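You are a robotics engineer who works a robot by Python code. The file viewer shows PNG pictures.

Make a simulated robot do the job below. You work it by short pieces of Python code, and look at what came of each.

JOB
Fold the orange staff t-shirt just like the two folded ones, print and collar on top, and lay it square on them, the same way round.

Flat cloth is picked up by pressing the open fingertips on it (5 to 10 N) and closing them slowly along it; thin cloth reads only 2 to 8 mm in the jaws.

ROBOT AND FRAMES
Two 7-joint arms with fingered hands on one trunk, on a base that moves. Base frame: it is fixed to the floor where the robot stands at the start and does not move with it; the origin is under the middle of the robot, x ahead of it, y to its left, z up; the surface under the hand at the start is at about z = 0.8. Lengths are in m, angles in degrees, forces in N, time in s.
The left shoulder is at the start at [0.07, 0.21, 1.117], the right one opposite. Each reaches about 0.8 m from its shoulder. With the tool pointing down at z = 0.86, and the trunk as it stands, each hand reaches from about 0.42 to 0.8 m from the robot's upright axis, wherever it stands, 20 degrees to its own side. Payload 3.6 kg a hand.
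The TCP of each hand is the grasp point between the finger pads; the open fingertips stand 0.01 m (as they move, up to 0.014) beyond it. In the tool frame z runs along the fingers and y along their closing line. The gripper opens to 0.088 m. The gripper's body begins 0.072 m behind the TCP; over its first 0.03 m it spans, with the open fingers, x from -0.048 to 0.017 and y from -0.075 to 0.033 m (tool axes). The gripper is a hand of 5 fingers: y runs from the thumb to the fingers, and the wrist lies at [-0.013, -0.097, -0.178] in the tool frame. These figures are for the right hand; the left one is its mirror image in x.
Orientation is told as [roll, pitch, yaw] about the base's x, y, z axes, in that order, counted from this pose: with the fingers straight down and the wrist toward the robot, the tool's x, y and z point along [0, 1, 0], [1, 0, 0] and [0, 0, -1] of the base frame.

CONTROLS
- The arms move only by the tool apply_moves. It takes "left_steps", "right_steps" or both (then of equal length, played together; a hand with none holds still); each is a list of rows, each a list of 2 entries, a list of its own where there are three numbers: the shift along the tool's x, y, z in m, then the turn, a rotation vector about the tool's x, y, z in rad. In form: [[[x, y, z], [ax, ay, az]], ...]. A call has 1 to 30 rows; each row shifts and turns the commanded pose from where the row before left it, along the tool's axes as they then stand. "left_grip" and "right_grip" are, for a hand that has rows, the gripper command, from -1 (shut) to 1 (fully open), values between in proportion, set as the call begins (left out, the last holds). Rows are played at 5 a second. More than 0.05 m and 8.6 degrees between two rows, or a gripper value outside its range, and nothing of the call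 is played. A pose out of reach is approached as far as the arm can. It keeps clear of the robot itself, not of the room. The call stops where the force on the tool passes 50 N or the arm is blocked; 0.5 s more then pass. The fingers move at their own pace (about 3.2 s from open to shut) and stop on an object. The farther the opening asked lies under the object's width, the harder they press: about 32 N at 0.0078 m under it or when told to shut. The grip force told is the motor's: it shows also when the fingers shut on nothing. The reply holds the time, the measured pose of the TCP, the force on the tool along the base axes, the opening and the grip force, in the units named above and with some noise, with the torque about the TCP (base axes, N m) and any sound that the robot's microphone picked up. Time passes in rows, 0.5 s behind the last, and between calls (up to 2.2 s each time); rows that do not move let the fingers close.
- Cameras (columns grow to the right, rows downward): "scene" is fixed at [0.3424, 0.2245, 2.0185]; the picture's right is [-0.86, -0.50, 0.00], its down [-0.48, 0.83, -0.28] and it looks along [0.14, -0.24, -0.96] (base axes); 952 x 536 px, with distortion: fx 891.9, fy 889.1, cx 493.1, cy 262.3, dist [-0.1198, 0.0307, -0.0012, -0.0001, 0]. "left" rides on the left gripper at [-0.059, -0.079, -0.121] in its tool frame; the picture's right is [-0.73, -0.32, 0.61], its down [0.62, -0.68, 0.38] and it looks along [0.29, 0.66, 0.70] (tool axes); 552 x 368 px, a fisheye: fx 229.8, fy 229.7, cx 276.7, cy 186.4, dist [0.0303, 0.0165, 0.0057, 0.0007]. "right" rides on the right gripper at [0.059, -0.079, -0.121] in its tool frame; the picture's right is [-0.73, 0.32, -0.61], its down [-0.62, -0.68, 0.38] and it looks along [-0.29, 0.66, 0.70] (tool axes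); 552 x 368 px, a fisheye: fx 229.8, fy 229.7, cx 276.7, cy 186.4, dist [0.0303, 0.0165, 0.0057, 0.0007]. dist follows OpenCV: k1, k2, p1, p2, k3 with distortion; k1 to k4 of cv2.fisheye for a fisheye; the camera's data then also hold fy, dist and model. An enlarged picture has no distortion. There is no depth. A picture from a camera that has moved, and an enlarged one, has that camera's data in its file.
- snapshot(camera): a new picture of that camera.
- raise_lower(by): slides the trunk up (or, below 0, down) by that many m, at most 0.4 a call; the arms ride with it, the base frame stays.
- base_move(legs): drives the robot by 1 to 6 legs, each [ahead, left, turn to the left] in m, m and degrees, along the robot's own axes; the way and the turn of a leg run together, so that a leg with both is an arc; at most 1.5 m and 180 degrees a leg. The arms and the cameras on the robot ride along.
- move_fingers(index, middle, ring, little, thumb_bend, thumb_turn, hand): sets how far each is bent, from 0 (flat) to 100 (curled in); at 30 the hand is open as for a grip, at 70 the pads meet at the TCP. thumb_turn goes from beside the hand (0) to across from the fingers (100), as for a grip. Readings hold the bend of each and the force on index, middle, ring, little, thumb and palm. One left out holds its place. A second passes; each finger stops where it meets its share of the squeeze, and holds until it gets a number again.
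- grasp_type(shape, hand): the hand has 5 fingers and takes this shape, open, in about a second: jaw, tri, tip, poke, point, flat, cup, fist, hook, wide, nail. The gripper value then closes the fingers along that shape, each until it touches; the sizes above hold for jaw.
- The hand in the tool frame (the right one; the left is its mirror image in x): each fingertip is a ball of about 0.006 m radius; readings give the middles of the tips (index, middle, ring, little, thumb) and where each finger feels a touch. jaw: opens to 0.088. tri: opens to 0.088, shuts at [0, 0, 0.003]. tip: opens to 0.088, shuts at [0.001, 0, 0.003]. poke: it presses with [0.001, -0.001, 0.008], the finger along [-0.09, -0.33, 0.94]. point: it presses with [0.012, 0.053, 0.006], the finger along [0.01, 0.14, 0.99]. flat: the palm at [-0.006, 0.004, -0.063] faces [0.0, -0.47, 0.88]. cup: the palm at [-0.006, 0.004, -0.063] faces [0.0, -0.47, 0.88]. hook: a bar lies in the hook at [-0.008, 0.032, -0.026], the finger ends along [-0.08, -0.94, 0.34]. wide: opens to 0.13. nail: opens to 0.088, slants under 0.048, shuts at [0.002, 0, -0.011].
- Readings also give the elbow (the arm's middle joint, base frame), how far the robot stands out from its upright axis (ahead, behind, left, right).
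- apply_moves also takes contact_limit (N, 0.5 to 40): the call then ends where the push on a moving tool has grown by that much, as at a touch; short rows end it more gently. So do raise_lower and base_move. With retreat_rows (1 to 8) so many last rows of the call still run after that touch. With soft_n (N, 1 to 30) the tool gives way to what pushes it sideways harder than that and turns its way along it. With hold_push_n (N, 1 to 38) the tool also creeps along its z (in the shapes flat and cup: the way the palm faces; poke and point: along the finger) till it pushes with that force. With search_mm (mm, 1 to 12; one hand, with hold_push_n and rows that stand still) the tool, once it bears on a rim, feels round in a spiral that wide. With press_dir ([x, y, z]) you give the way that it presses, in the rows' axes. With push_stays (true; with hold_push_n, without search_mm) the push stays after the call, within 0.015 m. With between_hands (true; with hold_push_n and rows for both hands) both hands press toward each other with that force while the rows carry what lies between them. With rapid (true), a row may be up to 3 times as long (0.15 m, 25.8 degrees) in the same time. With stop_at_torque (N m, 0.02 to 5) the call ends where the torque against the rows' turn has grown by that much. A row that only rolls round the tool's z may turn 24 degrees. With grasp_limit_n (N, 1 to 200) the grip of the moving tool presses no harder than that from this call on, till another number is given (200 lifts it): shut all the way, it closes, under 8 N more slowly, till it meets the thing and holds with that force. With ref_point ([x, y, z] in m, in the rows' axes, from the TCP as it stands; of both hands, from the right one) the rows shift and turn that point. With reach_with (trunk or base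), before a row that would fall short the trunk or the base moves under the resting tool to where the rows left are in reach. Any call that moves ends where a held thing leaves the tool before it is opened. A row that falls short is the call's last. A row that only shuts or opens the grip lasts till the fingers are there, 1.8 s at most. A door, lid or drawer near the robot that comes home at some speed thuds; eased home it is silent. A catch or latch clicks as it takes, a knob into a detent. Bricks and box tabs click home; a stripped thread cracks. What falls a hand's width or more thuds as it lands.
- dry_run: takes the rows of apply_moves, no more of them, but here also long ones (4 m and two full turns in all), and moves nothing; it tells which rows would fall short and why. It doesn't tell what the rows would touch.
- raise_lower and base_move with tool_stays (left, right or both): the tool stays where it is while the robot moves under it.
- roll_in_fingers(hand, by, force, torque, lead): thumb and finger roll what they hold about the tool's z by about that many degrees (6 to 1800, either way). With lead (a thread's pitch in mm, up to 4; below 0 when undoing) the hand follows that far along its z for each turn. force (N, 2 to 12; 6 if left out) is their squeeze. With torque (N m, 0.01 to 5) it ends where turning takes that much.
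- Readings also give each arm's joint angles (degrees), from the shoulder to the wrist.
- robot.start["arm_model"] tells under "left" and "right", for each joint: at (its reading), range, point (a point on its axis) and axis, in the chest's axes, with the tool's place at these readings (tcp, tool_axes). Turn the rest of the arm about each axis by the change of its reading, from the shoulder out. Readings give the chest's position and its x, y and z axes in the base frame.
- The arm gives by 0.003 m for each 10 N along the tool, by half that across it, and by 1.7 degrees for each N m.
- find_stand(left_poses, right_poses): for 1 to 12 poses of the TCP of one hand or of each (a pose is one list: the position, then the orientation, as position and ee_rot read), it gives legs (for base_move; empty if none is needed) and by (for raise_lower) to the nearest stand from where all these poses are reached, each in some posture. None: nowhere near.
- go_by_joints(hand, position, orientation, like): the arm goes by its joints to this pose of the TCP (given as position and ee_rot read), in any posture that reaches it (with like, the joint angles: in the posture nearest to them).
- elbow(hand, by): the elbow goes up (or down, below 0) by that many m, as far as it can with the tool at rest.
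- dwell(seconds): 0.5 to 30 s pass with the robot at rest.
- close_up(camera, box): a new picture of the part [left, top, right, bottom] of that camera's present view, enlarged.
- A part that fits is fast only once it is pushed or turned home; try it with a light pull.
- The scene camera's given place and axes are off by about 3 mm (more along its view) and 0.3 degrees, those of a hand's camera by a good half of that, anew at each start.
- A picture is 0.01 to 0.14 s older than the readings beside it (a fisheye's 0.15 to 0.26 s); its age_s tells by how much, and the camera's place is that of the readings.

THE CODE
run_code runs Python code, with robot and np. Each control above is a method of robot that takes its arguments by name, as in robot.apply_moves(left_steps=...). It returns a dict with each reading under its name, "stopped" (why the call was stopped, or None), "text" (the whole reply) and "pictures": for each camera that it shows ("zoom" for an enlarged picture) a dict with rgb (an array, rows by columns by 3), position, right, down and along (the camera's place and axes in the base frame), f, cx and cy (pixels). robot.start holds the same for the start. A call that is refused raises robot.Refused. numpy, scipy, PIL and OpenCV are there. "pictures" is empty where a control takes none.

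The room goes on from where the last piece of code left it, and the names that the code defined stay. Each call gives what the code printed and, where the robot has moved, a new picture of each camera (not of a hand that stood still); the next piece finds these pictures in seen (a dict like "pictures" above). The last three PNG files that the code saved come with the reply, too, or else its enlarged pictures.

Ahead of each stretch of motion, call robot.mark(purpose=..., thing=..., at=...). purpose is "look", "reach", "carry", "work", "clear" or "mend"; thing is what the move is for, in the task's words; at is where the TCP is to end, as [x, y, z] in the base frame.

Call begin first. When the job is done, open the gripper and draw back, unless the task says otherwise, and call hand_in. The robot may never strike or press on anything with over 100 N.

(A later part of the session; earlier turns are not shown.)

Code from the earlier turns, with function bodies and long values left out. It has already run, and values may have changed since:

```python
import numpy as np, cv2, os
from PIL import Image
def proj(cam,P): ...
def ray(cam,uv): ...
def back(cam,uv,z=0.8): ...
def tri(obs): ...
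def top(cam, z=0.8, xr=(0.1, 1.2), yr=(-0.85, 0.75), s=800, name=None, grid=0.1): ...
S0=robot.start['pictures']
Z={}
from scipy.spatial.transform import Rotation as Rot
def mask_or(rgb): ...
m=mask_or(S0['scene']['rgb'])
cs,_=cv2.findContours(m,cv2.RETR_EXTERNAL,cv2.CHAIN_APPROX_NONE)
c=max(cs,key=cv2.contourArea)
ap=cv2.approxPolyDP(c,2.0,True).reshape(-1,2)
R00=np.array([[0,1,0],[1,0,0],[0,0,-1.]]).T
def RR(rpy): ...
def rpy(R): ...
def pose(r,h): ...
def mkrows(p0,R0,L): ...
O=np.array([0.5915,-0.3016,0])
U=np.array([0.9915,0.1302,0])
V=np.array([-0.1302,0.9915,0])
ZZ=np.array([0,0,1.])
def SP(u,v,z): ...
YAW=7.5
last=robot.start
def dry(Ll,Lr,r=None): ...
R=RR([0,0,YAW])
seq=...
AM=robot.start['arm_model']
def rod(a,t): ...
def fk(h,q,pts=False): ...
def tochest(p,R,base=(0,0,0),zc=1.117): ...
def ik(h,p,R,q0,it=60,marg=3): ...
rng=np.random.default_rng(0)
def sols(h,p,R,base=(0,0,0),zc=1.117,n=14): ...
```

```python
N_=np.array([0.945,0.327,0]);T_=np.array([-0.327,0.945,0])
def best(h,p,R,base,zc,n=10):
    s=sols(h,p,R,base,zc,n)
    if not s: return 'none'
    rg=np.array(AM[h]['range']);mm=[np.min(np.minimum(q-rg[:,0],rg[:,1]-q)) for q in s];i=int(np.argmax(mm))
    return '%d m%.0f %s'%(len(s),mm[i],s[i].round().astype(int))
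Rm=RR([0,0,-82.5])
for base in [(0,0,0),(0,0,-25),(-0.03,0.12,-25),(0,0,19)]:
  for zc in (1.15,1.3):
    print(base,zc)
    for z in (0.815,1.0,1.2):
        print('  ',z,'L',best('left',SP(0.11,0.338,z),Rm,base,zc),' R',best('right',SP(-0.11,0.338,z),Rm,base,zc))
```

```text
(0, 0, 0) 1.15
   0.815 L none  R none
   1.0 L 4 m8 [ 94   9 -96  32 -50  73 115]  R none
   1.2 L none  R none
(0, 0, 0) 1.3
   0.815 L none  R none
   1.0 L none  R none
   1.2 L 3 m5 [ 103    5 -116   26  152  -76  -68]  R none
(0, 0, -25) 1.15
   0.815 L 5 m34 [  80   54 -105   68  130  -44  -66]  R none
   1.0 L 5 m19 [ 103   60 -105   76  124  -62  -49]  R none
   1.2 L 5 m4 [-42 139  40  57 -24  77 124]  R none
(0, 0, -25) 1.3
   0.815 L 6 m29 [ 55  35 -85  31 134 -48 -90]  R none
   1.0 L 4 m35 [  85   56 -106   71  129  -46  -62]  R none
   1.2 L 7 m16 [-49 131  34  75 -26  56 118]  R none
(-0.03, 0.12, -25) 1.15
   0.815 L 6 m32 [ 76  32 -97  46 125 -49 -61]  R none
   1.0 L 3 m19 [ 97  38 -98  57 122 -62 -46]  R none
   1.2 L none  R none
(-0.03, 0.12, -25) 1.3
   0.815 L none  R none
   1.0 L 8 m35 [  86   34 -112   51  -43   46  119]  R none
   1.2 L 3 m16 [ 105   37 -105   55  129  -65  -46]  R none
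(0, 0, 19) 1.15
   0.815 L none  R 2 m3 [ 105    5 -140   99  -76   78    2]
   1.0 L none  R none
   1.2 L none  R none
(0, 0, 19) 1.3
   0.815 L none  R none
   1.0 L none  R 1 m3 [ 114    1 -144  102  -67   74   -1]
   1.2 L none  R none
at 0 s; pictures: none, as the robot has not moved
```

```python
import time
def margin(h,p,R,base,zc,seeds):
    pc,Rc=tochest(p,R,base,zc);rg=np.array(AM[h]['range'])
    sh=np.array([0.0673,0.21 if h=='left' else -0.21,0]);w=pc+Rc@np.array([0.0126 if h=='left' else -0.0126,-0.0969,-0.178])
    d=np.linalg.norm(w-sh)
    if d>0.598: return -1,None,d
    for mg in (15,8,2):
        for s in seeds:
            q,e=ik(h,pc,Rc,s,25,mg)
            if e<1e-3: return mg,q,d
    return 0,None,d
seeds=[[100,40,-120,70,100,-50,30],[80,50,-105,68,130,-44,-66],[100,10,-130,90,-70,70,0],[100,20,-130,70,130,-70,140]]
t0=time.time()
for n,t in [(0,0),(0.04,0),(0.04,0.1),(0.04,0.2),(0.0,0.2)]:
    b=n*N_+t*T_
    for hd in (-10,-25,-40,-55):
        s=''
        for zc in (1.2,1.3,1.38):
            ml,_,dl=margin('left',SP(0.11,0.338,0.815),Rm,(b[0],b[1],hd),zc,seeds)
            ok=None
            for yw in (-82.5,-70,-55,-40):
                mr,q,dr=margin('right',SP(-0.11,0.338,0.815),RR([0,0,yw]),(b[0],b[1],hd),zc,seeds)
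                if mr>0: ok=(yw,mr);break
            s+=' | %.2f L%d R%s'%(zc,ml,ok)
        print(n,t,hd,s)
    if time.time()-t0>45:break
```

```text
0 0 -10  | 1.20 L15 R(-40, 2) | 1.30 L-1 R(-40, 2) | 1.38 L-1 R(-40, 2)
0 0 -25  | 1.20 L15 RNone | 1.30 L15 RNone | 1.38 L-1 RNone
0 0 -40  | 1.20 L15 RNone | 1.30 L15 RNone | 1.38 L-1 RNone
0 0 -55  | 1.20 L15 RNone | 1.30 L15 RNone | 1.38 L15 RNone
0.04 0 -10  | 1.20 L15 R(-40, 2) | 1.30 L-1 R(-40, 2) | 1.38 L-1 R(-55, 2)
0.04 0 -25  | 1.20 L15 RNone | 1.30 L15 RNone | 1.38 L-1 RNone
0.04 0 -40  | 1.20 L15 RNone | 1.30 L15 RNone | 1.38 L15 RNone
0.04 0 -55  | 1.20 L15 RNone | 1.30 L15 RNone | 1.38 L15 RNone
0.04 0.1 -10  | 1.20 L-1 R(-82.5, 2) | 1.30 L-1 R(-82.5, 2) | 1.38 L-1 R(-82.5, 2)
0.04 0.1 -25  | 1.20 L15 R(-55, 2) | 1.30 L-1 R(-55, 2) | 1.38 L-1 R(-55, 2)
0.04 0.1 -40  | 1.20 L15 RNone | 1.30 L15 R(-40, 2) | 1.38 L-1 RNone
0.04 0.1 -55  | 1.20 L15 RNone | 1.30 L15 RNone | 1.38 L15 RNone
0.04 0.2 -10  | 1.20 L-1 R(-82.5, 2) | 1.30 L-1 R(-82.5, 8) | 1.38 L-1 R(-82.5, 8)
0.04 0.2 -25  | 1.20 L-1 R(-82.5, 2) | 1.30 L-1 R(-82.5, 2) | 1.38 L-1 R(-55, 8)
0.04 0.2 -40  | 1.20 L15 R(-55, 2) | 1.30 L-1 R(-55, 2) | 1.38 L-1 RNone
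0.04 0.2 -55  | 1.20 L15 RNone | 1.30 L15 RNone | 1.38 L-1 RNone
0.0 0.2 -10  | 1.20 L-1 R(-82.5, 2) | 1.30 L-1 R(-82.5, 8) | 1.38 L-1 R(-70, 15)
0.0 0.2 -25  | 1.20 L-1 R(-70, 2) | 1.30 L-1 R(-70, 2) | 1.38 L-1 RNone
0.0 0.2 -40  | 1.20 L15 R(-40, 2) | 1.30 L-1 RNone | 1.38 L-1 RNone
0.0 0.2 -55  | 1.20 L15 RNone | 1.30 L-1 RNone | 1.38 L-1 RNone
at 0 s; pictures: none, as the robot has not moved
```

```python
im=Z['floor']['rgb'].astype(float)/255
Image.fromarray((np.clip(im*2.6,0,1)**0.9*255).astype(np.uint8)).save('floor.png')
print('trunk front',[ (z,back(Z['base'],[(541,120),(350,520)],z).round(3).tolist()) for z in (0.8,0.9,1.0)])
def NT(n,t,z=0): return n*N_+t*T_+z*ZZ
t0=time.time()
for phi,nc in ((20,0.50),(26,0.52)):
    th=19+phi;u=np.array([np.cos(np.radians(th)),np.sin(np.radians(th)),0]);C=NT(nc,-0.15,0.815);Rm=RR([0,0,th-90])
    for n,t in [(0,-0.08),(0,0.0),(0,0.1)]:
        b=NT(n,t)
        for hd in (10,-5,-20):
            s=''
            for zc in (1.2,1.3):
                ml,_,dl=margin('left',C+0.105*u,Rm,(b[0],b[1],hd),zc,seeds[:3])
                mr,q,dr=margin('right',C-0.105*u,Rm,(b[0],b[1],hd),zc,seeds[:3])
                s+=' | %.2f L%d(%.2f) R%d(%.2f)'%(zc,ml,dl,mr,dr)
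            print(phi,n,t,hd,s)
print(time.time()-t0)
```

```text
trunk front [(0.8, [[0.087, -0.205, 0.8], [0.084, 0.101, 0.8]]), (0.9, [[0.108, -0.17, 0.9], [0.105, 0.111, 0.9]]), (1.0, [[0.129, -0.135, 1.0], [0.126, 0.121, 1.0]])]
20 0 -0.08 10  | 1.20 L15(0.54) R2(0.43) | 1.30 L15(0.58) R2(0.49)
20 0 -0.08 -5  | 1.20 L15(0.49) R2(0.48) | 1.30 L15(0.54) R2(0.53)
20 0 -0.08 -20  | 1.20 L15(0.45) R0(0.52) | 1.30 L15(0.50) R0(0.56)
20 0 0.0 10  | 1.20 L15(0.56) R2(0.40) | 1.30 L-1(0.61) R2(0.46)
20 0 0.0 -5  | 1.20 L15(0.51) R8(0.45) | 1.30 L15(0.56) R2(0.50)
20 0 0.0 -20  | 1.20 L15(0.46) R2(0.49) | 1.30 L15(0.52) R2(0.54)
20 0 0.1 10  | 1.20 L-1(0.61) R2(0.38) | 1.30 L-1(0.65) R2(0.44)
20 0 0.1 -5  | 1.20 L15(0.55) R8(0.43) | 1.30 L-1(0.60) R8(0.49)
20 0 0.1 -20  | 1.20 L15(0.50) R8(0.48) | 1.30 L15(0.55) R8(0.53)
26 0 -0.08 10  | 1.20 L15(0.54) R2(0.44) | 1.30 L15(0.59) R2(0.49)
26 0 -0.08 -5  | 1.20 L15(0.49) R2(0.48) | 1.30 L15(0.54) R2(0.53)
26 0 -0.08 -20  | 1.20 L15(0.45) R0(0.52) | 1.30 L15(0.50) R0(0.57)
26 0 0.0 10  | 1.20 L15(0.56) R2(0.41) | 1.30 L-1(0.61) R2(0.47)
26 0 0.0 -5  | 1.20 L15(0.51) R8(0.46) | 1.30 L15(0.56) R8(0.51)
26 0 0.0 -20  | 1.20 L15(0.47) R2(0.50) | 1.30 L15(0.52) R2(0.55)
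26 0 0.1 10  | 1.20 L-1(0.61) R2(0.40) | 1.30 L-1(0.65) R8(0.46)
26 0 0.1 -5  | 1.20 L15(0.55) R8(0.45) | 1.30 L-1(0.60) R8(0.50)
26 0 0.1 -20  | 1.20 L15(0.50) R8(0.50) | 1.30 L15(0.55) R15(0.55)
1.8549134731292725
at 0 s; pictures: floor.png
```

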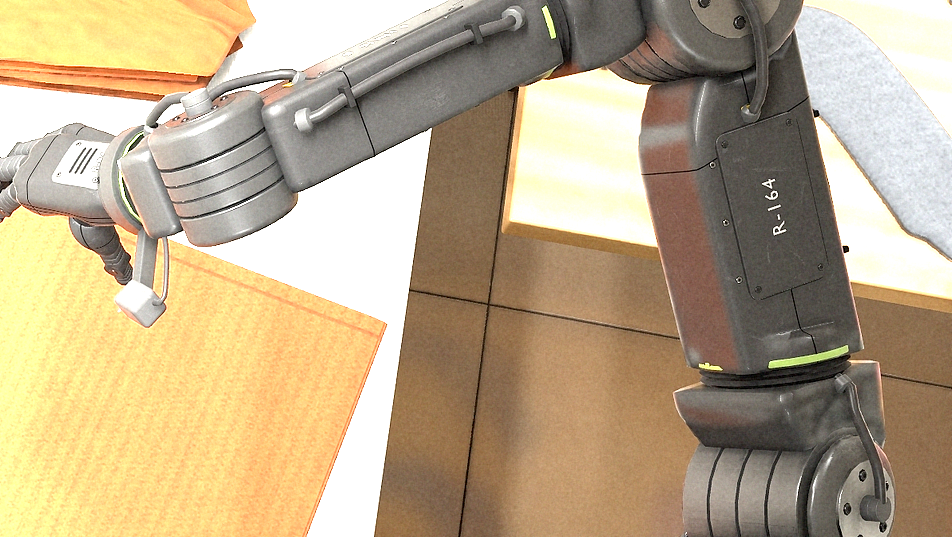

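```python
def maxmarg(h,p,R,base,zc,seeds=seeds):
    pc,Rc=tochest(p,R,base,zc)
    sh=np.array([0.0673,0.21 if h=='left' else -0.21,0]);w=pc+Rc@np.array([0.0126 if h=='left' else -0.0126,-0.0969,-0.178])
    d=np.linalg.norm(w-sh)
    if d>0.598: return 'far %.2f'%d
    bq=None;bm=0
    for s in seeds:
        q,e=ik(h,pc,Rc,s,30,0)
        if e>1e-3: continue
        m=0
        for mg in (3,6,9,12,16,20,25):
            q2,e=ik(h,pc,Rc,q,20,mg)
            if e>1e-3:break
            q=q2;m=mg
        if bq is None or m>bm: bq,bm=q,m
    return 'none' if bq is None else 'm%d %s d%.2f'%(bm,bq.round().astype(int).tolist(),d)
phi,nc=22,0.51
th=19+phi;u=np.array([np.cos(np.radians(th)),np.sin(np.radians(th)),0]);C=NT(nc,-0.15,0.815)
for n,t,hd,zc in [(0,0,-5,1.2),(0,0,-5,1.28),(0,0.1,-15,1.25),(-0.05,0.1,-15,1.2),(-0.05,0.1,-5,1.15)]:
    b=NT(n,t)
    for mis in (0,15):
        print(n,t,hd,zc,mis,'L',maxmarg('left',C+0.105*u,RR([0,0,th-90]),(b[0],b[1],hd),zc),'R',maxmarg('right',C-0.105*u,RR([0,0,th-90+mis]),(b[0],b[1],hd),zc))
print('stack')
a=np.array([np.cos(np.radians(25)),np.sin(np.radians(25)),0]);l=np.array([-a[1],a[0],0]);F=np.array([0.915,-0.437,0])
for n,t,hd in [(0.03,-0.3,0),(0.03,-0.42,0),(0.03,-0.42,15),(0.0,-0.55,10)]:
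    b=NT(n,t)
    for back_,z,zc,pit in [(0.03,0.86,1.117,0),(0.03,0.86,1.117,-25),(0.36,1.22,1.35,-25)]:
        Rm=RR([0,pit,25]);c=F-back_*a+z*ZZ
        print(n,t,hd,z,pit,'L',maxmarg('left',c+0.105*l,Rm,(b[0],b[1],hd),zc),'R',maxmarg('right',c-0.105*l,Rm,(b[0],b[1],hd),zc))
```

```text
0 0 -5 1.2 0 L m25 [81, 35, -116, 74, 97, -21, -8] d0.51 R m6 [94, -8, -136, 93, 71, -75, 153] d0.45
0 0 -5 1.2 15 L m25 [81, 35, -116, 74, 97, -21, -8] d0.51 R m9 [95, -4, -136, 99, 59, -72, 147] d0.43
0 0 -5 1.28 0 L m25 [67, 29, -108, 58, 105, -19, -25] d0.55 R m6 [79, -8, -137, 80, 61, -75, 151] d0.50
0 0 -5 1.28 15 L m25 [67, 29, -108, 58, 105, -19, -25] d0.55 R m9 [79, -4, -136, 86, 49, -72, 144] d0.48
0 0.1 -15 1.25 0 L m25 [75, 29, -117, 61, 95, -16, 0] d0.54 R m12 [84, -4, -135, 79, 58, -69, 138] d0.50
0 0.1 -15 1.25 15 L m25 [75, 29, -117, 61, 95, -16, 0] d0.54 R m12 [80, 5, -127, 85, 42, -69, 126] d0.48
-0.05 0.1 -15 1.2 0 L m25 [75, 30, -106, 53, 107, -28, -20] d0.56 R m12 [88, -7, -132, 72, 66, -69, 128] d0.52
-0.05 0.1 -15 1.2 15 L m25 [75, 30, -106, 53, 107, -28, -20] d0.56 R m16 [87, -1, -128, 78, 54, -65, 120] d0.50
-0.05 0.1 -5 1.15 0 L m25 [78, 14, -102, 41, 110, -37, -26] d0.58 R m9 [99, 7, -133, 90, 69, -72, 136] d0.46
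-0.05 0.1 -5 1.15 15 L m25 [78, 14, -102, 41, 110, -37, -26] d0.58 R m12 [97, 13, -130, 95, 57, -69, 127] d0.45
stack
0.03 -0.3 0 0.86 0 L far 0.65 R far 0.67
0.03 -0.3 0 0.86 -25 L far 0.62 R far 0.63
0.03 -0.3 0 1.22 -25 L none R m25 [120, 95, -120, 106, 111, -32, -27] d0.41
0.03 -0.42 0 0.86 0 L m20 [97, -1, -127, 53, 80, -60, 90] d0.56 R far 0.62
0.03 -0.42 0 0.86 -25 L m12 [98, -4, -134, 67, 49, -69, 120] d0.53 R m25 [79, 25, -98, 47, 105, -12, -14] d0.57
0.03 -0.42 0 1.22 -25 L none R m12 [124, 97, -124, 130, 71, -32, 18] d0.31
0.03 -0.42 15 0.86 0 L far 0.62 R m25 [90, 40, -110, 49, 107, -38, -5] d0.57
0.03 -0.42 15 0.86 -25 L m0 [83, -23, -116, 38, 37, -64, 99] d0.58 R m25 [84, 53, -108, 70, 51, -8, 46] d0.52
0.03 -0.42 15 1.22 -25 L none R m6 [125, 128, -111, 136, 80, -48, 1] d0.28
0.0 -0.55 10 0.86 0 L m25 [96, 5, -122, 58, 74, -55, 81] d0.55 R m25 [89, 16, -112, 39, 101, -39, 10] d0.58
0.0 -0.55 10 0.86 -25 L m16 [95, 7, -126, 75, 35, -65, 115] d0.51 R m25 [84, 31, -108, 67, 29, -20, 74] d0.53
0.0 -0.55 10 1.22 -25 L m3 [150, -19, -116, 129, 84, -78, 155] d0.31 R none
at 0 s; pictures: none, as the robot has not moved
```

```python
seeds2=[[100,40,-120,70,100,-50,30],[90,-5,-135,90,60,-70,140],[-20,125,35,120,100,-55,55],[120,95,-120,120,80,-35,10]]
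def okm(h,p,R,base,zc,mg=5):
    pc,Rc=tochest(p,R,base,zc)
    sh=np.array([0.0673,0.21 if h=='left' else -0.21,0]);w=pc+Rc@np.array([0.0126 if h=='left' else -0.0126,-0.0969,-0.178])
    d=np.linalg.norm(w-sh)
    if d>0.592 or w[0]<0.22: return False
    for s in seeds2:
        q,e=ik(h,pc,Rc,s,22,mg)
        if e<1e-3: return True
    return False
t0=time.time()
for t in (-0.42,-0.55,-0.7):
  for n in (0.03,-0.06,-0.15):
    for hd in ((-12,3) if t>-0.5 else (5,) if t>-0.6 else (22,)):
      b=NT(n,t);s=''
      for zc in (1.15,1.27,1.39):
        s+=' | %.2f '%zc
        for f in (1,0.66,0.33,0):
            c=F-(0.03+0.33*f)*a+(0.86+0.33*f)*ZZ
            okL=any(okm('left',c+0.105*l,RR([0,p_,y_]),(b[0],b[1],hd),zc) for p_,y_ in ((0,15),(-30,15)))
            okR=any(okm('right',c-0.105*l,RR([0,p_,y_]),(b[0],b[1],hd),zc) for p_,y_ in ((-30,25),(0,25)))
            s+=('L' if okL else '-')+('R' if okR else '-')+' '
      print(t,n,hd,s)
print(time.time()-t0)
```

```text
-0.42 0.03 -12  | 1.15 LR LR LR L-  | 1.27 LR LR LR L-  | 1.39 LR LR LR -- 
-0.42 0.03 3  | 1.15 LR LR LR LR  | 1.27 LR LR LR L-  | 1.39 LR LR LR -- 
-0.42 -0.06 -12  | 1.15 LR LR LR L-  | 1.27 LR LR L- L-  | 1.39 LR LR L- -- 
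-0.42 -0.06 3  | 1.15 LR LR LR --  | 1.27 LR LR LR --  | 1.39 LR LR L- -- 
-0.42 -0.15 -12  | 1.15 LR LR L- --  | 1.27 LR LR L- --  | 1.39 LR L- L- -- 
-0.42 -0.15 3  | 1.15 LR LR L- --  | 1.27 LR LR L- --  | 1.39 LR LR -- -- 
-0.55 0.03 5  | 1.15 LR LR LR LR  | 1.27 LR LR LR LR  | 1.39 L- LR LR -- 
-0.55 -0.06 5  | 1.15 LR LR LR L-  | 1.27 LR LR LR L-  | 1.39 LR LR LR -- 
-0.55 -0.15 5  | 1.15 LR LR LR --  | 1.27 LR LR L- --  | 1.39 LR LR L- -- 
-0.7 0.03 22  | 1.15 LR LR LR LR  | 1.27 -- LR LR LR  | 1.39 -- LR LR -- 
-0.7 -0.06 22  | 1.15 LR LR LR LR  | 1.27 LR LR LR --  | 1.39 L- LR LR -- 
-0.7 -0.15 22  | 1.15 LR LR LR --  | 1.27 LR LR LR --  | 1.39 LR LR -R -- 
1.1661818027496338
at 0 s; pictures: none, as the robot has not moved
```

```python
def Rz(d): return Rot.from_euler('z',d,degrees=True).as_matrix()
def emul(L,base,zc,cur=(0,0,0),zcur=1.117):
    B=Rz(cur[2])@Rz(base[2]).T
    return [(B@(p-np.array([base[0],base[1],zc]))+np.array([cur[0],cur[1],zcur]),B@R) for p,R in L]
def dry2(Ll,Lr,r=None):
    r=r or last
    d=robot.dry_run(left_steps=mkrows(*pose(r,'left'),Ll),right_steps=mkrows(*pose(r,'right'),Lr))
    return ' || '.join(x for x in d['text'].split('\n') if 'fingertips' not in x)
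for phi in (10,18,25):
    th=19+phi;u=Rz(th)[:,0];C=NT(0.49,-0.15,0.815)
    for n,t,hd,zc in [(-0.05,0.1,-15,1.2),(-0.05,0.0,-5,1.2)]:
      for mis in (0,15):
        b=NT(n,t);b=(b[0],b[1],hd)
        Ll=[(C+0.105*u+dz*ZZ,RR([0,0,th-90])) for dz in (0.1,0)]
        Lr=[(C-0.105*u+dz*ZZ,RR([0,0,th-90+mis])) for dz in (0.1,0)]
        print(phi,n,t,hd,mis,dry2(emul(Ll,b,zc),emul(Lr,b,zc))[:330])
```

```text
10 -0.05 0.1 -15 0 left hand would fall short: row 1, 2 (row 1: joint 1, 2 at its end (1 is at the shoulder); short by 0.066 m and 9.0 degrees; another posture of the arm reaches the last pose; with reach_with the robot looks for a place from which the rows are in reach)
10 -0.05 0.1 -15 15 left hand would fall short: row 1, 2 (row 1: joint 1, 2 at its end (1 is at the shoulder); short by 0.066 m and 9.0 degrees; another posture of the arm reaches the last pose; with reach_with the robot looks for a place from which the rows are in reach)
10 -0.05 0.0 -5 0 left hand would fall short: row 1, 2 (row 1: joint 1, 2 at its end (1 is at the shoulder); short by 0.065 m and 10.0 degrees; another posture of the arm reaches the last pose; with reach_with the robot looks for a place from which the rows are in reach)
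10 -0.05 0.0 -5 15 left hand would fall short: row 1, 2 (row 1: joint 1, 2 at its end (1 is at the shoulder); short by 0.065 m and 10.0 degrees; another posture of the arm reaches the last pose; with reach_with the robot looks for a place from which the rows are in reach)
18 -0.05 0.1 -15 0 left hand would fall short: row 1, 2 (row 1: joint 1, 2 at its end (1 is at the shoulder); short by 0.051 m and 5.0 degrees; another posture of the arm reaches the last pose; with reach_with the robot looks for a place from which the rows are in reach)
18 -0.05 0.1 -15 15 left hand would fall short: row 1, 2 (row 1: joint 1, 2 at its end (1 is at the shoulder); short by 0.051 m and 5.0 degrees; another posture of the arm reaches the last pose; with reach_with the robot looks for a place from which the rows are in reach)
18 -0.05 0.0 -5 0 left hand would fall short: row 1, 2 (row 1: joint 1, 2 at its end (1 is at the shoulder); short by 0.05 m and 7.0 degrees; another posture of the arm reaches the last pose; with reach_with the robot looks for a place from which the rows are in reach)
18 -0.05 0.0 -5 15 left hand would fall short: row 1, 2 (row 1: joint 1, 2 at its end (1 is at the shoulder); short by 0.05 m and 7.0 degrees; another posture of the arm reaches the last pose; with reach_with the robot looks for a place from which the rows are in reach)
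25 -0.05 0.1 -15 0 left hand would fall short: row 1, 2 (row 1: joint 1, 2 at its end (1 is at the shoulder); short by 0.039 m and 3.0 degrees; another posture of the arm reaches the last pose; with reach_with the robot looks for a place from which the rows are in reach)
25 -0.05 0.1 -15 15 left hand would fall short: row 1, 2 (row 1: joint 1, 2 at its end (1 is at the shoulder); short by 0.039 m and 3.0 degrees; another posture of the arm reaches the last pose; with reach_with the robot looks for a place from which the rows are in reach)
25 -0.05 0.0 -5 0 left hand would fall short: row 1, 2 (row 1: joint 1, 2 at its end (1 is at the shoulder); short by 0.037 m and 4.0 degrees; another posture of the arm reaches the last pose; with reach_with the robot looks for a place from which the rows are in reach)
25 -0.05 0.0 -5 15 left hand would fall short: row 1, 2 (row 1: joint 1, 2 at its end (1 is at the shoulder); short by 0.037 m and 4.0 degrees; another posture of the arm reaches the last pose; with reach_with the robot looks for a place from which the rows are in reach)
at 0 s; pictures: scene
```

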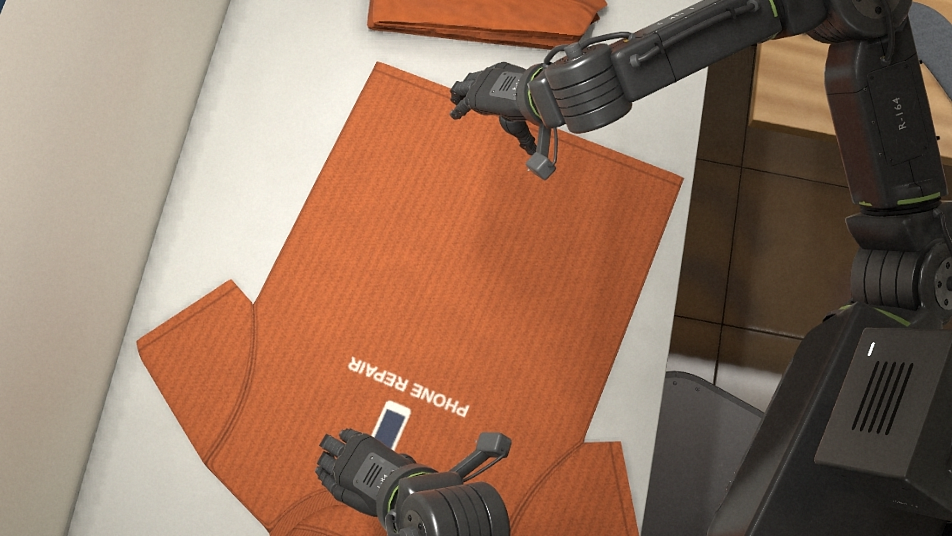

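```python
def segd(a0,a1,b0,b1):
    s=np.linspace(0,1,12)[:,None];A=a0+(a1-a0)*s;B=b0+(b1-b0)*s
    return np.linalg.norm(A[:,None]-B[None],axis=2).min()
def bestq(h,p,R,base,zc,sd):
    pc,Rc=tochest(p,R,base,zc)
    sh=np.array([0.0673,0.21 if h=='left' else -0.21,0]);w=pc+Rc@np.array([0.0126 if h=='left' else -0.0126,-0.0969,-0.178])
    if np.linalg.norm(w-sh)>0.59: return None,-1
    bq=None;bm=-1
    for s in sd:
        q,e=ik(h,pc,Rc,s,30,0)
        if e>1e-3: continue
        m=0
        for mg in (3,6,9,12,16,20):
            q2,e=ik(h,pc,Rc,q,15,mg)
            if e>1e-3:break
            q=q2;m=mg
        if m>bm: bq,bm=q,m
    return bq,bm
def armpts(h,q):
    p,R,P,A=fk(h,q,True);cam=p+R@np.array([-0.059 if h=='left' else 0.059,-0.079,-0.121])
    return P[1],P[3],P[5],p,cam
def clear(ql,qr):
    a=armpts('left',ql);b=armpts('right',qr)
    return min(segd(a[i],a[i+1],b[j],b[j+1]) for i in range(3) for j in range(3))
t0=time.time()
for phi,nc in ((-11.5,0.528),(0,0.48),(10,0.49),(18,0.49)):
    th=19+phi;u=Rz(th)[:,0];C=NT(nc,-0.15,0.815);res=[]
    for n in (0.03,-0.04):
      for t in (-0.1,0,0.1,0.18):
        for hd in (5,-8,-20,-32):
          for zc in (1.17,1.26):
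            b=NT(n,t);b=(b[0],b[1],hd)
            ql,ml=bestq('left',C+0.105*u,RR([0,0,th-90]),b,zc,[[80,35,-116,74,97,-21,-8]])
            if ql is None: continue
            qr,mr=bestq('right',C-0.105*u,RR([0,0,th-80]),b,zc,[[94,-8,-136,93,71,-75,153]])
            if qr is None: continue
            res.append((min(ml,mr),n,t,hd,zc,round(clear(ql,qr),3)))
    res.sort(reverse=True);print(phi,len(res),res[:7]);print('   t<=0:',[r for r in res if r[2]<=0][:4])
print(time.time()-t0)
```

```text
-11.5 2 [(0, 0.03, 0.18, -32, 1.17, np.float64(0.193)), (0, 0.03, 0.1, -20, 1.17, np.float64(0.186))]
   t<=0: []
0 17 [(9, 0.03, 0.18, -20, 1.26, np.float64(0.21)), (9, 0.03, 0.18, -20, 1.17, np.float64(0.21)), (9, 0.03, 0.18, -32, 1.26, np.float64(0.21)), (9, 0.03, 0.18, -32, 1.17, np.float64(0.21)), (6, 0.03, 0.1, -8, 1.17, np.float64(0.21)), (6, 0.03, 0.1, -20, 1.26, np.float64(0.21)), (6, 0.03, 0.1, -20, 1.17, np.float64(0.21))]
   t<=0: [(3, -0.04, 0, -8, 1.26, np.float64(0.179)), (3, -0.04, 0, -8, 1.17, np.float64(0.199)), (0, 0.03, 0, -8, 1.26, np.float64(0.21)), (0, 0.03, 0, -8, 1.17, np.float64(0.21))]
10 31 [(12, 0.03, 0.18, -20, 1.26, np.float64(0.21)), (12, 0.03, 0.18, -32, 1.26, np.float64(0.21)), (12, 0.03, 0.18, -32, 1.17, np.float64(0.21)), (12, -0.04, 0.18, -20, 1.17, np.float64(0.21)), (9, 0.03, 0.18, -20, 1.17, np.float64(0.21)), (9, 0.03, 0.1, -20, 1.26, np.float64(0.21)), (9, 0.03, 0.1, -20, 1.17, np.float64(0.21))]
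   t<=0: [(6, 0.03, 0, -8, 1.17, np.float64(0.21)), (6, -0.04, 0, 5, 1.17, np.float64(0.196)), (6, -0.04, 0, -8, 1.26, np.float64(0.21)), (6, -0.04, 0, -8, 1.17, np.float64(0.21))]
18 39 [(16, 0.03, 0.18, -32, 1.26, np.float64(0.21)), (16, 0.03, 0.18, -32, 1.17, np.float64(0.21)), (16, -0.04, 0.18, -20, 1.17, np.float64(0.21)), (12, 0.03, 0.18, -20, 1.26, np.float64(0.21)), (12, 0.03, 0.18, -20, 1.17, np.float64(0.21)), (12, -0.04, 0.18, -32, 1.26, np.float64(0.21)), (12, -0.04, 0.18, -32, 1.17, np.float64(0.21))]
   t<=0: [(9, 0.03, 0, -8, 1.17, np.float64(0.21)), (9, -0.04, 0, -8, 1.26, np.float64(0.21)), (9, -0.04, 0, -8, 1.17, np.float64(0.21)), (6, 0.03, 0, -8, 1.26, np.float64(0.21))]
2.031785249710083
at 0 s; pictures: none, as the robot has not moved
```

```python
TH=34.0;C1=NT(0.49,-0.15);U1=Rz(TH)[:,0];V1=Rz(TH)[:,1]
def S1(u,v,z): return C1+u*U1+(v-0.35)*V1+z*ZZ
sdn=[[100,40,-120,70,100,-50,30],[109,89,-140,140,26,-58,81]]
keys=[('top1',0.29,1.2,(-30,-45,-60)),('mid1',0.09,1.01,(-15,-30)),('end1',-0.115,0.82,(0,-15)),('pin2',0.137,0.815,(0,)),('top2',-0.10,1.05,(0,-15,-30)),('end2',0.13,0.82,(0,10))]
for n,t,hd,zc in [(-0.015,-0.25,39,1.117),(-0.015,-0.25,39,1.2),(-0.03,-0.30,42,1.2)]:
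    b=NT(n,t);b=(b[0],b[1],hd);print(n,t,hd,zc,np.round(b,3))
    for k,u_,z,ps in keys:
        s=''
        for p_ in ps:
            ql,ml=bestq('left',S1(u_,0.635,z),RR([0,p_,TH]),b,zc,sdn);qr,mr=bestq('right',S1(u_,0.03,z),RR([0,p_,TH]),b,zc,sdn)
            s+='  p%d L%d R%d'%(p_,ml,mr)
        print('  ',k,s)
print('A')
for zc in (1.117,1.2):
    for k,u_,z,ps in [('pin1',-0.137,0.815,(0,)),('mid',0.05,1.01,(-15,-30)),('top',0.24,1.2,(-30,-45,-60))]:
        s=''
        for p_ in ps:
            ql,ml=bestq('left',SP(u_,0.635,z),RR([0,p_,7.5]),(0,0,0),zc,sdn);qr,mr=bestq('right',SP(u_,0.03,z),RR([0,p_,7.5]),(0,0,0),zc,sdn)
            s+='  p%d L%d R%d'%(p_,ml,mr)
        print('  ',zc,k,s, ql.round() if ql is not None else '')
```

```text
-0.015 -0.25 39 1.117 [ 0.068 -0.241 39.   ]
   top1   p-30 L-1 R-1  p-45 L20 R20  p-60 L20 R20
   mid1   p-15 L20 R20  p-30 L20 R20
   end1   p0 L9 R9  p-15 L3 R6
   pin2   p0 L20 R20
   top2   p0 L9 R12  p-15 L0 R3  p-30 L-1 R-1
   end2   p0 L20 R20  p10 L20 R20
-0.015 -0.25 39 1.2 [ 0.068 -0.241 39.   ]
   top1   p-30 L-1 R20  p-45 L20 R20  p-60 L20 R20
   mid1   p-15 L20 R20  p-30 L20 R20
   end1   p0 L16 R20  p-15 L16 R20
   pin2   p0 L20 R20
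   top2   p0 L6 R9  p-15 L-1 R0  p-30 L-1 R-1
   end2   p0 L20 R20  p10 L20 R20
-0.03 -0.3 42 1.2 [ 0.07  -0.293 42.   ]
   top1   p-30 L-1 R20  p-45 L-1 R20  p-60 L-1 R20
   mid1   p-15 L20 R20  p-30 L20 R20
   end1   p0 L20 R16  p-15 L20 R16
   pin2   p0 L20 R20
   top2   p0 L16 R6  p-15 L6 R-1  p-30 L0 R-1
   end2   p0 L20 R20  p10 L-1 R20
A
   1.117 pin1   p0 L3 R16 [ 110.   89. -142.  140.   26.  -58.   81.]
   1.117 mid   p-15 L20 R20  p-30 L20 R20 [ 123.   77. -127.  123.   27.  -51.   81.]
   1.117 top   p-30 L20 R-1  p-45 L20 R20  p-60 L20 R20 [ 110.   53. -105.   78.    4.  -31.   95.]
   1.2 pin1   p0 L12 R20 [  86.   78. -135.  129.    7.  -52.  100.]
   1.2 mid   p-15 L20 R20  p-30 L20 R20 [ 106.   75. -125.  121.    8.  -49.   96.]
   1.2 top   p-30 L20 R-1  p-45 L20 R20  p-60 L20 R20 [  97.   55. -100.   80.  -13.  -34.  107.]
at 0 s; pictures: none, as the robot has not moved
```

```python
pc,Rc=tochest(SP(-0.137,0.635,0.90),RR([0,0,7.5]),(0,0,0),1.177)
q0=np.array(AM['left']['at'])
for sd in ([86,78,-135,129,7,-52,100],[100,70,-130,129,30,-52,80],[70,80,-110,129,-10,-52,100]):
    q1,e=ik('left',pc,Rc,sd,60,8);print(q1.round(),e)
    for f in np.linspace(0,1,6):
        p,R_,P,A=fk('left',q0+(q1-q0)*f,True);print('   ',(p+[0,0,1.177]).round(2),rpy(R_).round(),(P[3]+[0,0,1.177]).round(2))
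```

```text
[ 107.   89. -132.  136.   37.  -56.   72.] 0.025932632407723116
    [0.45 0.23 1.18] [-0. -0.  0.] [0.13 0.43 1.38]
    [0.43 0.37 1.15] [-0. -4. 18.] [0.06 0.47 1.34]
    [0.4  0.44 1.08] [-4. -2. 27.] [0.02 0.5  1.28]
    [0.39 0.42 0.99] [-6.  1. 26.] [0.02 0.51 1.22]
    [0.39 0.37 0.93] [-6.  3. 18.] [0.06 0.52 1.17]
    [0.39 0.32 0.89] [-1.  2.  7.] [0.1  0.52 1.17]
[ 109.   89. -134.  136.   37.  -56.   72.] 0.025932468255236936
    [0.45 0.23 1.18] [-0. -0.  0.] [0.13 0.43 1.38]
    [0.43 0.37 1.15] [-0. -4. 18.] [0.06 0.47 1.34]
    [0.4  0.44 1.08] [-4. -2. 27.] [0.02 0.5  1.28]
    [0.39 0.42 0.99] [-7.  1. 26.] [0.02 0.51 1.21]
    [0.39 0.37 0.93] [-6.  3. 18.] [0.06 0.52 1.17]
    [0.39 0.32 0.89] [-1.  2.  7.] [0.1  0.52 1.17]
[  92.   89. -117.  136.   37.  -56.   72.] 0.02593646579712482
    [0.45 0.23 1.18] [-0. -0.  0.] [0.13 0.43 1.38]
    [0.44 0.36 1.15] [ 0. -3. 16.] [0.07 0.47 1.35]
    [0.41 0.43 1.08] [-2. -2. 25.] [0.03 0.5  1.29]
    [0.39 0.42 1.  ] [-4.  1. 25.] [0.03 0.51 1.23]
    [0.39 0.37 0.93] [-4.  2. 18.] [0.06 0.52 1.18]
    [0.39 0.32 0.89] [-1.  2.  7.] [0.1  0.52 1.17]
at 0 s; pictures: none, as the robot has not moved
```

```python
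def show(r,keys=('position','ee_rot','contact_force','gripper_width','grasp_force','joint angles')):
    print('t',r.get('time'),'stopped:',r['stopped'],'base',r.get('robot x, y, heading'),'chest',r.get('chest position'))
    for h in ('left','right'):
        print(' ',h,*[r.get(h+'_'+k) for k in keys])
pL=SP(-0.125,0.635,0.89)
pc,Rc=tochest(pL,RR([0,0,7.5]),(0,0,0),1.197)
q1,e=ik('left',pc,Rc,[86,78,-135,129,7,-52,100],80,6);print(q1.round(),e)
robot.mark(purpose='reach',thing='orange t-shirt, near side crease',at=SP(-0.137,0.635,0.815).tolist())
last=robot.raise_lower(by=0.08);show(last)
last=robot.go_by_joints(hand='left',position=pL.tolist(),orientation=[0,0,7.5],like=q1.tolist());show(last)
```

```text
[ 100.   86. -131.  137.   26.  -57.   82.] 9.423014745127455e-06
t 1.6 stopped: None base [0.0012, -0.0001, -0.0] chest [0.0031, 0.0003, 1.1969]
  left [0.4575, 0.2335, 1.1965] [-0.1, 0.1, 0.0] [-0.4, 0.4, -0.1] 0.0878 0.0 [-10.6, 130.9, 30.9, 122.2, 102.1, -56.6, 55.3]
  right [0.5553, -0.1548, 1.1511] [-0.1, 0.1, -0.1] [-0.8, 0.1, -0.8] 0.0878 0.0 [126.0, 42.4, -111.9, 105.1, 82.9, -68.5, 64.2]
t 5.5 stopped: None base [0.0012, -0.0001, -0.0] chest [0.0026, 0.0007, 1.199]
  left [0.3856, 0.312, 0.8894] [-0.2, 0.0, 7.4] [-0.3, -0.3, 0.1] 0.0878 0.1 [84.9, 87.3, -116.8, 137.4, 25.7, -56.8, 80.8]
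  right [0.5547, -0.1538, 1.1519] [-0.1, 0.1, -0.1] [-0.2, -0.1, 0.1] 0.0878 0.0 [125.3, 42.6, -111.2, 105.3, 82.4, -68.9, 64.4]
at 5 s; pictures: scene, right, left
```

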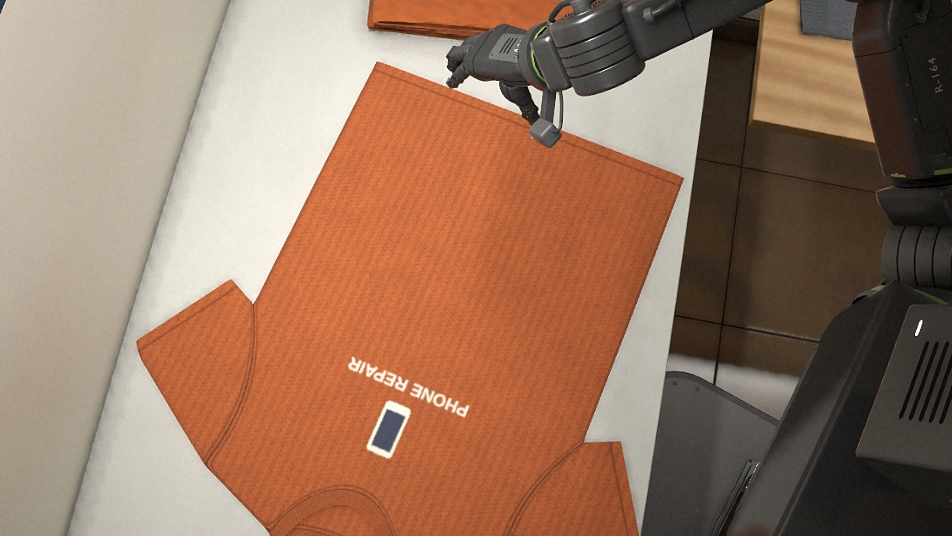

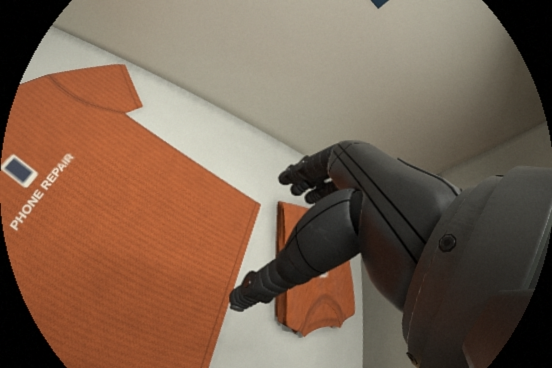

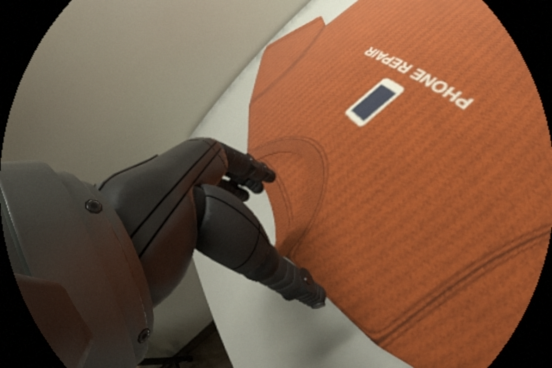

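```python
z1=robot.close_up(camera='scene',box=[690,0,930,170])['pictures']['zoom']
z2=robot.close_up(camera='scene',box=[640,260,952,536])['pictures']['zoom']
def toUV(P,o=None,u=None,v=None):
    o=O if o is None else o;u=U if u is None else u;v=V if v is None else v
    P=np.atleast_2d(P)-o;return np.c_[P@u,P@v].round(3)
print(toUV(back(seen['left'],[(380,345),(330,305),(280,258)],0.804)))
top(seen['left'],z=0.804,xr=(0.25,0.7),yr=(0.1,0.5),s=1500,name='t.png',grid=0.05)
```

```text
[[-0.22   0.64 ]
 [-0.167  0.665]
 [-0.095  0.696]]
at 5 s; pictures: t.png
```

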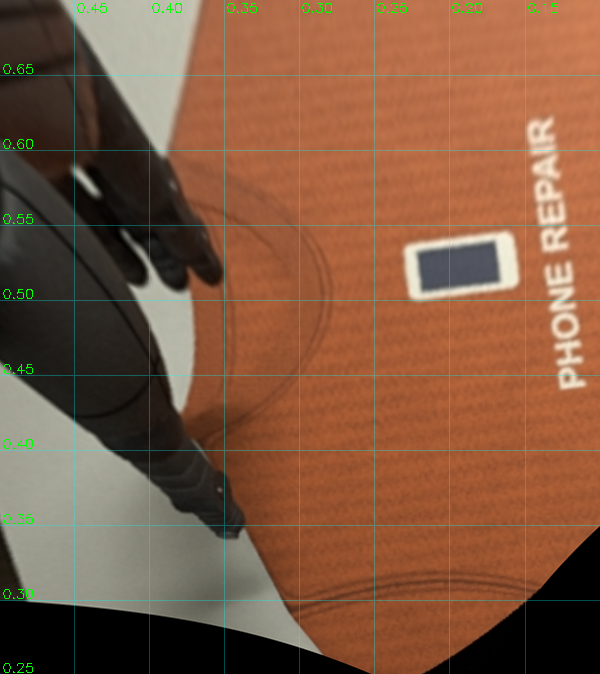

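```python
for n_,z in (('b1',z1),('b2',z2)):
    im=z['rgb'].astype(float)/255
    Image.fromarray((np.clip(im*1.6,0,1)**0.85*255).astype(np.uint8)).save(n_+'.png')
```

```text
at 5 s; pictures: b1.png, b2.png
```

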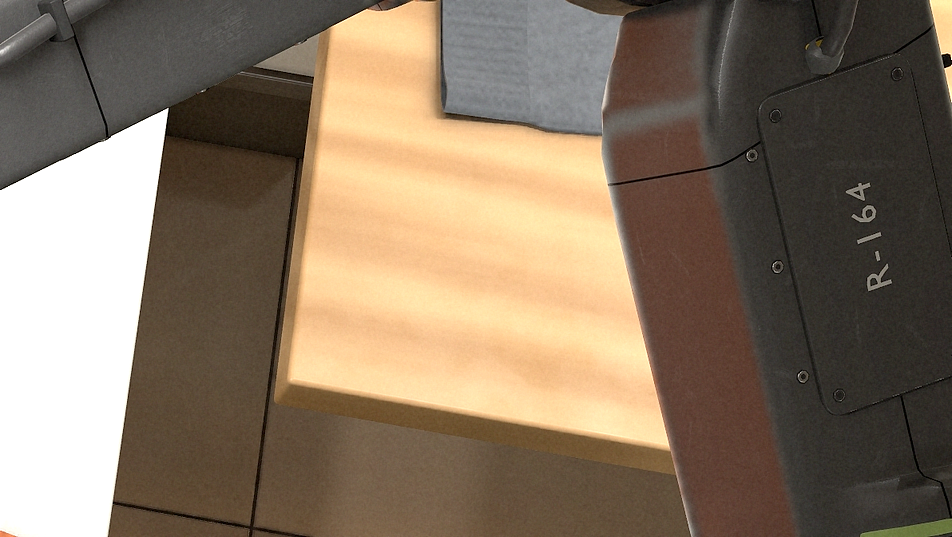

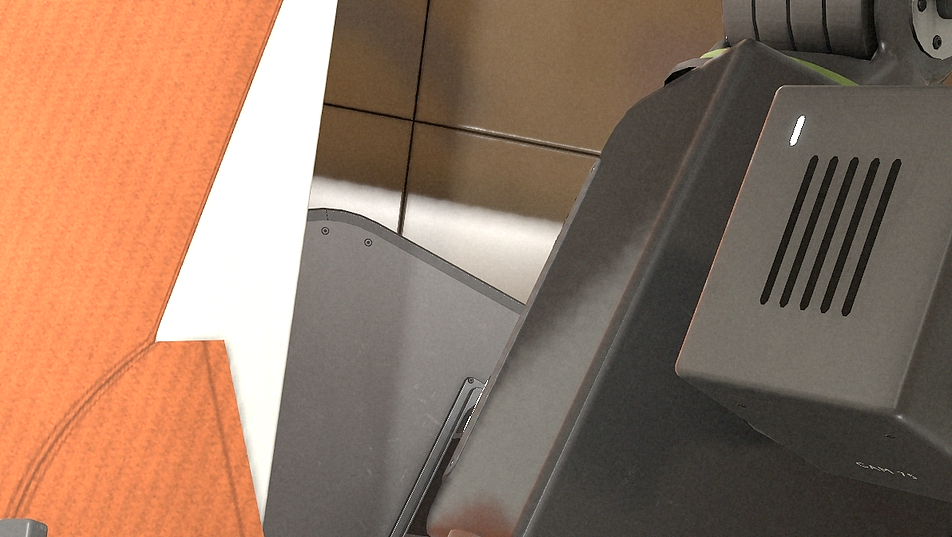

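```python
def toNT(P):
    P=np.atleast_2d(P);return np.c_[P@N_,P@T_,P[:,2]].round(3)
print('wall foot',toNT(back(z1,[(240,90),(308,103)],0.0)))
for z in (0.3,0.45,0.6,0.75,0.85): print(z,toNT(back(z1,[(290,382),(330,27),(445,112)],z)).tolist(),toNT(back(z1,[(276,402)],z-0.03)).tolist())
from scipy.interpolate import CubicSpline
def path(way,n,ease=True):
    # way: list of (p, rpy); smooth curve through them, n rows, eased ends
    P=np.array([np.r_[p,e] for p,e in way],float)
    d=np.r_[0,np.cumsum(np.maximum(np.linalg.norm(np.diff(P[:,:3],axis=0),axis=1),1e-3))];d/=d[-1]
    cs=CubicSpline(d,P,bc_type='natural') if len(way)>2 else (lambda s:P[0]+(P[1]-P[0])*s)
    out=[]
    for i in range(1,n+1):
        s=i/n
        if ease: s=0.5*s+0.5*(1-np.cos(np.pi*s))/2
        x=cs(s);out.append((x[:3],RR(x[3:])))
    return out
def cur(h,r=None):
    r=r or last;return np.array(r[h+'_position'],float),np.array(r[h+'_ee_rot'],float)
def go(Ll=None,Lr=None,**kw):
    global last
    if Ll: kw['left_steps']=mkrows(*pose(last,'left'),Ll)
    if Lr: kw['right_steps']=mkrows(*pose(last,'right'),Lr)
    last=robot.apply_moves(**kw);show(last);return last
e0=[0,0,7.5]
Ll=path([cur('left'),(SP(-0.137,0.637,0.832),e0)],14)
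Lr=path([cur('right'),(SP(-0.125,0.045,0.93),e0),(SP(-0.137,0.032,0.832),e0)],14)
print(dry2(Ll,Lr))
robot.mark(purpose='reach',thing='orange t-shirt, near side crease',at=SP(-0.137,0.032,0.815).tolist())
g=0.06/0.044-1
go(Ll,Lr,left_grip=g,right_grip=g)
print(last['left_fingertips'],last['right_fingertips'])
```

```text
wall foot [[ 0.016 -1.236  0.   ]
 [-0.043 -1.235  0.   ]]
0.3 [[0.01, -0.812, 0.3], [0.013, -1.103, 0.3], [-0.076, -1.048, 0.3]] [[0.012, -0.81, 0.27]]
0.45 [[0.044, -0.732, 0.45], [0.047, -0.998, 0.45], [-0.035, -0.948, 0.45]] [[0.045, -0.732, 0.42]]
0.6 [[0.078, -0.653, 0.6], [0.08, -0.893, 0.6], [0.006, -0.848, 0.6]] [[0.078, -0.654, 0.57]]
0.75 [[0.111, -0.573, 0.75], [0.114, -0.788, 0.75], [0.048, -0.748, 0.75]] [[0.111, -0.576, 0.72]]
0.85 [[0.134, -0.52, 0.85], [0.136, -0.718, 0.85], [0.075, -0.681, 0.85]] [[0.133, -0.524, 0.82]]
every row is in reach
t 9.6 stopped: None base [0.0012, -0.0001, -0.0] chest [0.0021, 0.0001, 1.2003]
  left [0.372, 0.3125, 0.8325] [0.3, 0.3, 7.4] [-0.5, -0.3, 0.3] 0.0614 0.1 [74.9, 82.5, -119.4, 132.3, 11.7, -53.5, 91.7]
  right [0.4515, -0.2882, 0.8321] [0.2, 0.0, 7.8] [-0.2, 0.2, 0.3] 0.061 0.1 [83.4, 71.4, -121.3, 118.0, 25.1, -38.9, 75.2]
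[[-0.0052, 0.0357, 0.003], [0.0087, 0.0352, 0.0027], [0.0228, 0.037, -0.0005], [0.0353, 0.036, -0.0101], [-0.0009, -0.0367, 0.0033]] [[0.005, 0.0354, 0.0028], [-0.0091, 0.0365, 0.0029], [-0.0224, 0.037, 0.0003], [-0.0358, 0.038, -0.0104], [-0.0003, -0.0367, 0.0026]]
at 10 s; pictures: scene, right, left
```

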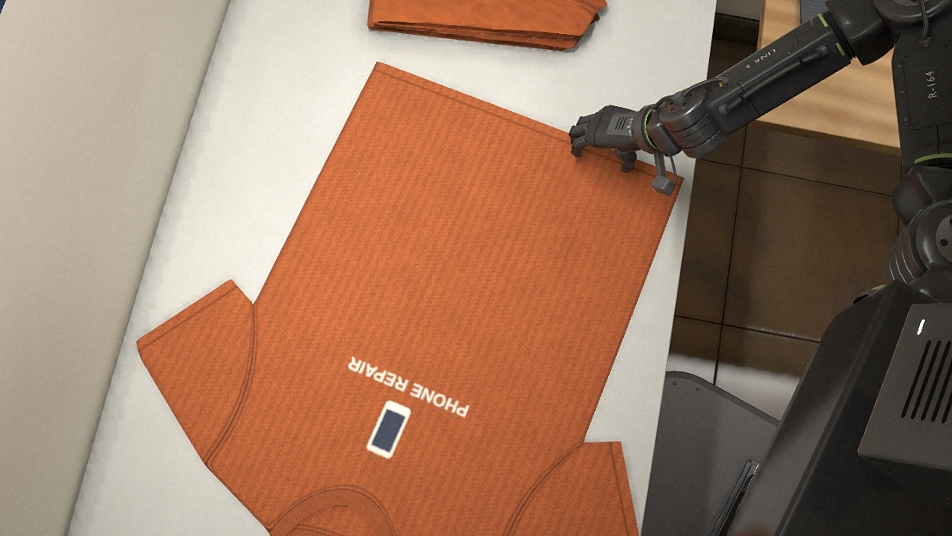

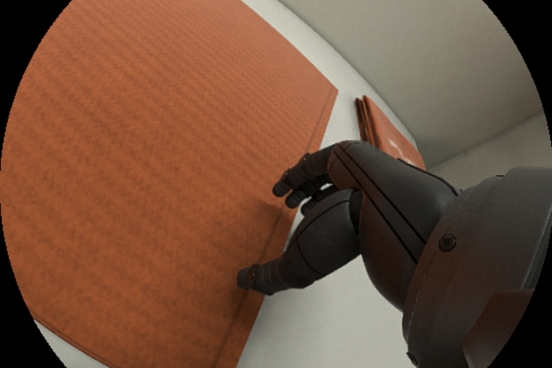

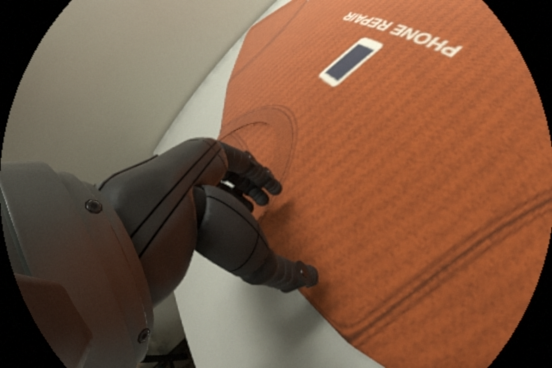

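```python
def zero(n): return [[[0,0,0],[0,0,0]]]*n
st=[[[0,0,0.004],[0,0,0]]]*3+zero(6)
last=robot.apply_moves(left_steps=st,right_steps=st,hold_push_n=7);show(last)
print(last['text'])
```

```text
t 12.1 stopped: None base [0.0012, -0.0001, -0.0] chest [0.001, 0.0001, 1.2004]
  left [0.3717, 0.3122, 0.8113] [0.3, -0.2, 7.4] [0.3, 0.0, 7.5] 0.0602 0.1 [71.5, 79.7, -119.8, 129.1, 6.9, -52.5, 96.2]
  right [0.4514, -0.2886, 0.8111] [0.2, -0.3, 7.8] [1.0, 0.6, 8.0] 0.06 0.2 [79.0, 69.6, -120.2, 115.0, 20.3, -37.4, 78.9]
time: 12.1
left_position: [0.3717, 0.3122, 0.8113]
left_ee_rot: [0.3, -0.2, 7.4]
left_contact_force: [0.3, 0.0, 7.5]
left_mean force: [0.62, 0.63, 5.12]
left_wrist_torque: [0.01, -0.17, -0.02]
left_gripper_width: 0.0602
left_grasp_force: 0.1
left_shape: jaw
left_bend: [42.0, 42.0, 42.0, 44.0, 44.0, 99.0]
left_finger forces: [0.0, 0.0, 0.0, 0.1, 0.1, 0.0]
left_fingertips: [[-0.0046, 0.0361, 0.0041], [0.0094, 0.036, 0.0032], [0.0228, 0.037, -0.0005], [0.0353, 0.036, -0.0101], [-0.0008, -0.0377, 0.0019]]
left_joint angles: [71.5, 79.7, -119.8, 129.1, 6.9, -52.5, 96.2]
left_elbow: [0.141, 0.508, 1.162]
right_position: [0.4514, -0.2886, 0.8111]
right_ee_rot: [0.2, -0.3, 7.8]
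right_contact_force: [1.0, 0.6, 8.0]
right_mean force: [0.57, 0.08, 5.31]
right_wrist_torque: [-0.11, 0.01, -0.04]
right_gripper_width: 0.06
right_grasp_force: 0.2
right_shape: jaw
right_bend: [43.0, 43.0, 43.0, 42.0, 42.0, 99.0]
right_finger forces: [0.0, 0.0, 0.1, 0.0, 0.0, 0.1]
right_fingertips: [[0.005, 0.0354, 0.0028], [-0.0091, 0.0365, 0.0029], [-0.0224, 0.037, 0.0003], [-0.0358, 0.038, -0.0104], [-0.0002, -0.0368, 0.0017]]
right_joint angles: [79.0, 69.6, -120.2, 115.0, 20.3, -37.4, 78.9]
right_elbow: [0.195, -0.489, 1.161]
left joints allow a turn about the tool's z of: [30.0, -30.0]
right joints allow a turn about the tool's z of: [110.0, -30.0]
trunk travel left (down, up): [-0.735, 0.205]
robot x, y, heading: [0.0012, -0.0001, -0.0]
stands out: [0.51, 0.27, 0.58, 0.56]
chest position: [0.001, 0.0001, 1.2004]
chest axes: [[1.0, 0.0, -0.0008], [0.0, 1.0, -0.0001], [0.0008, 0.0001, 1.0]]
at 12 s; pictures: scene, right, left
```

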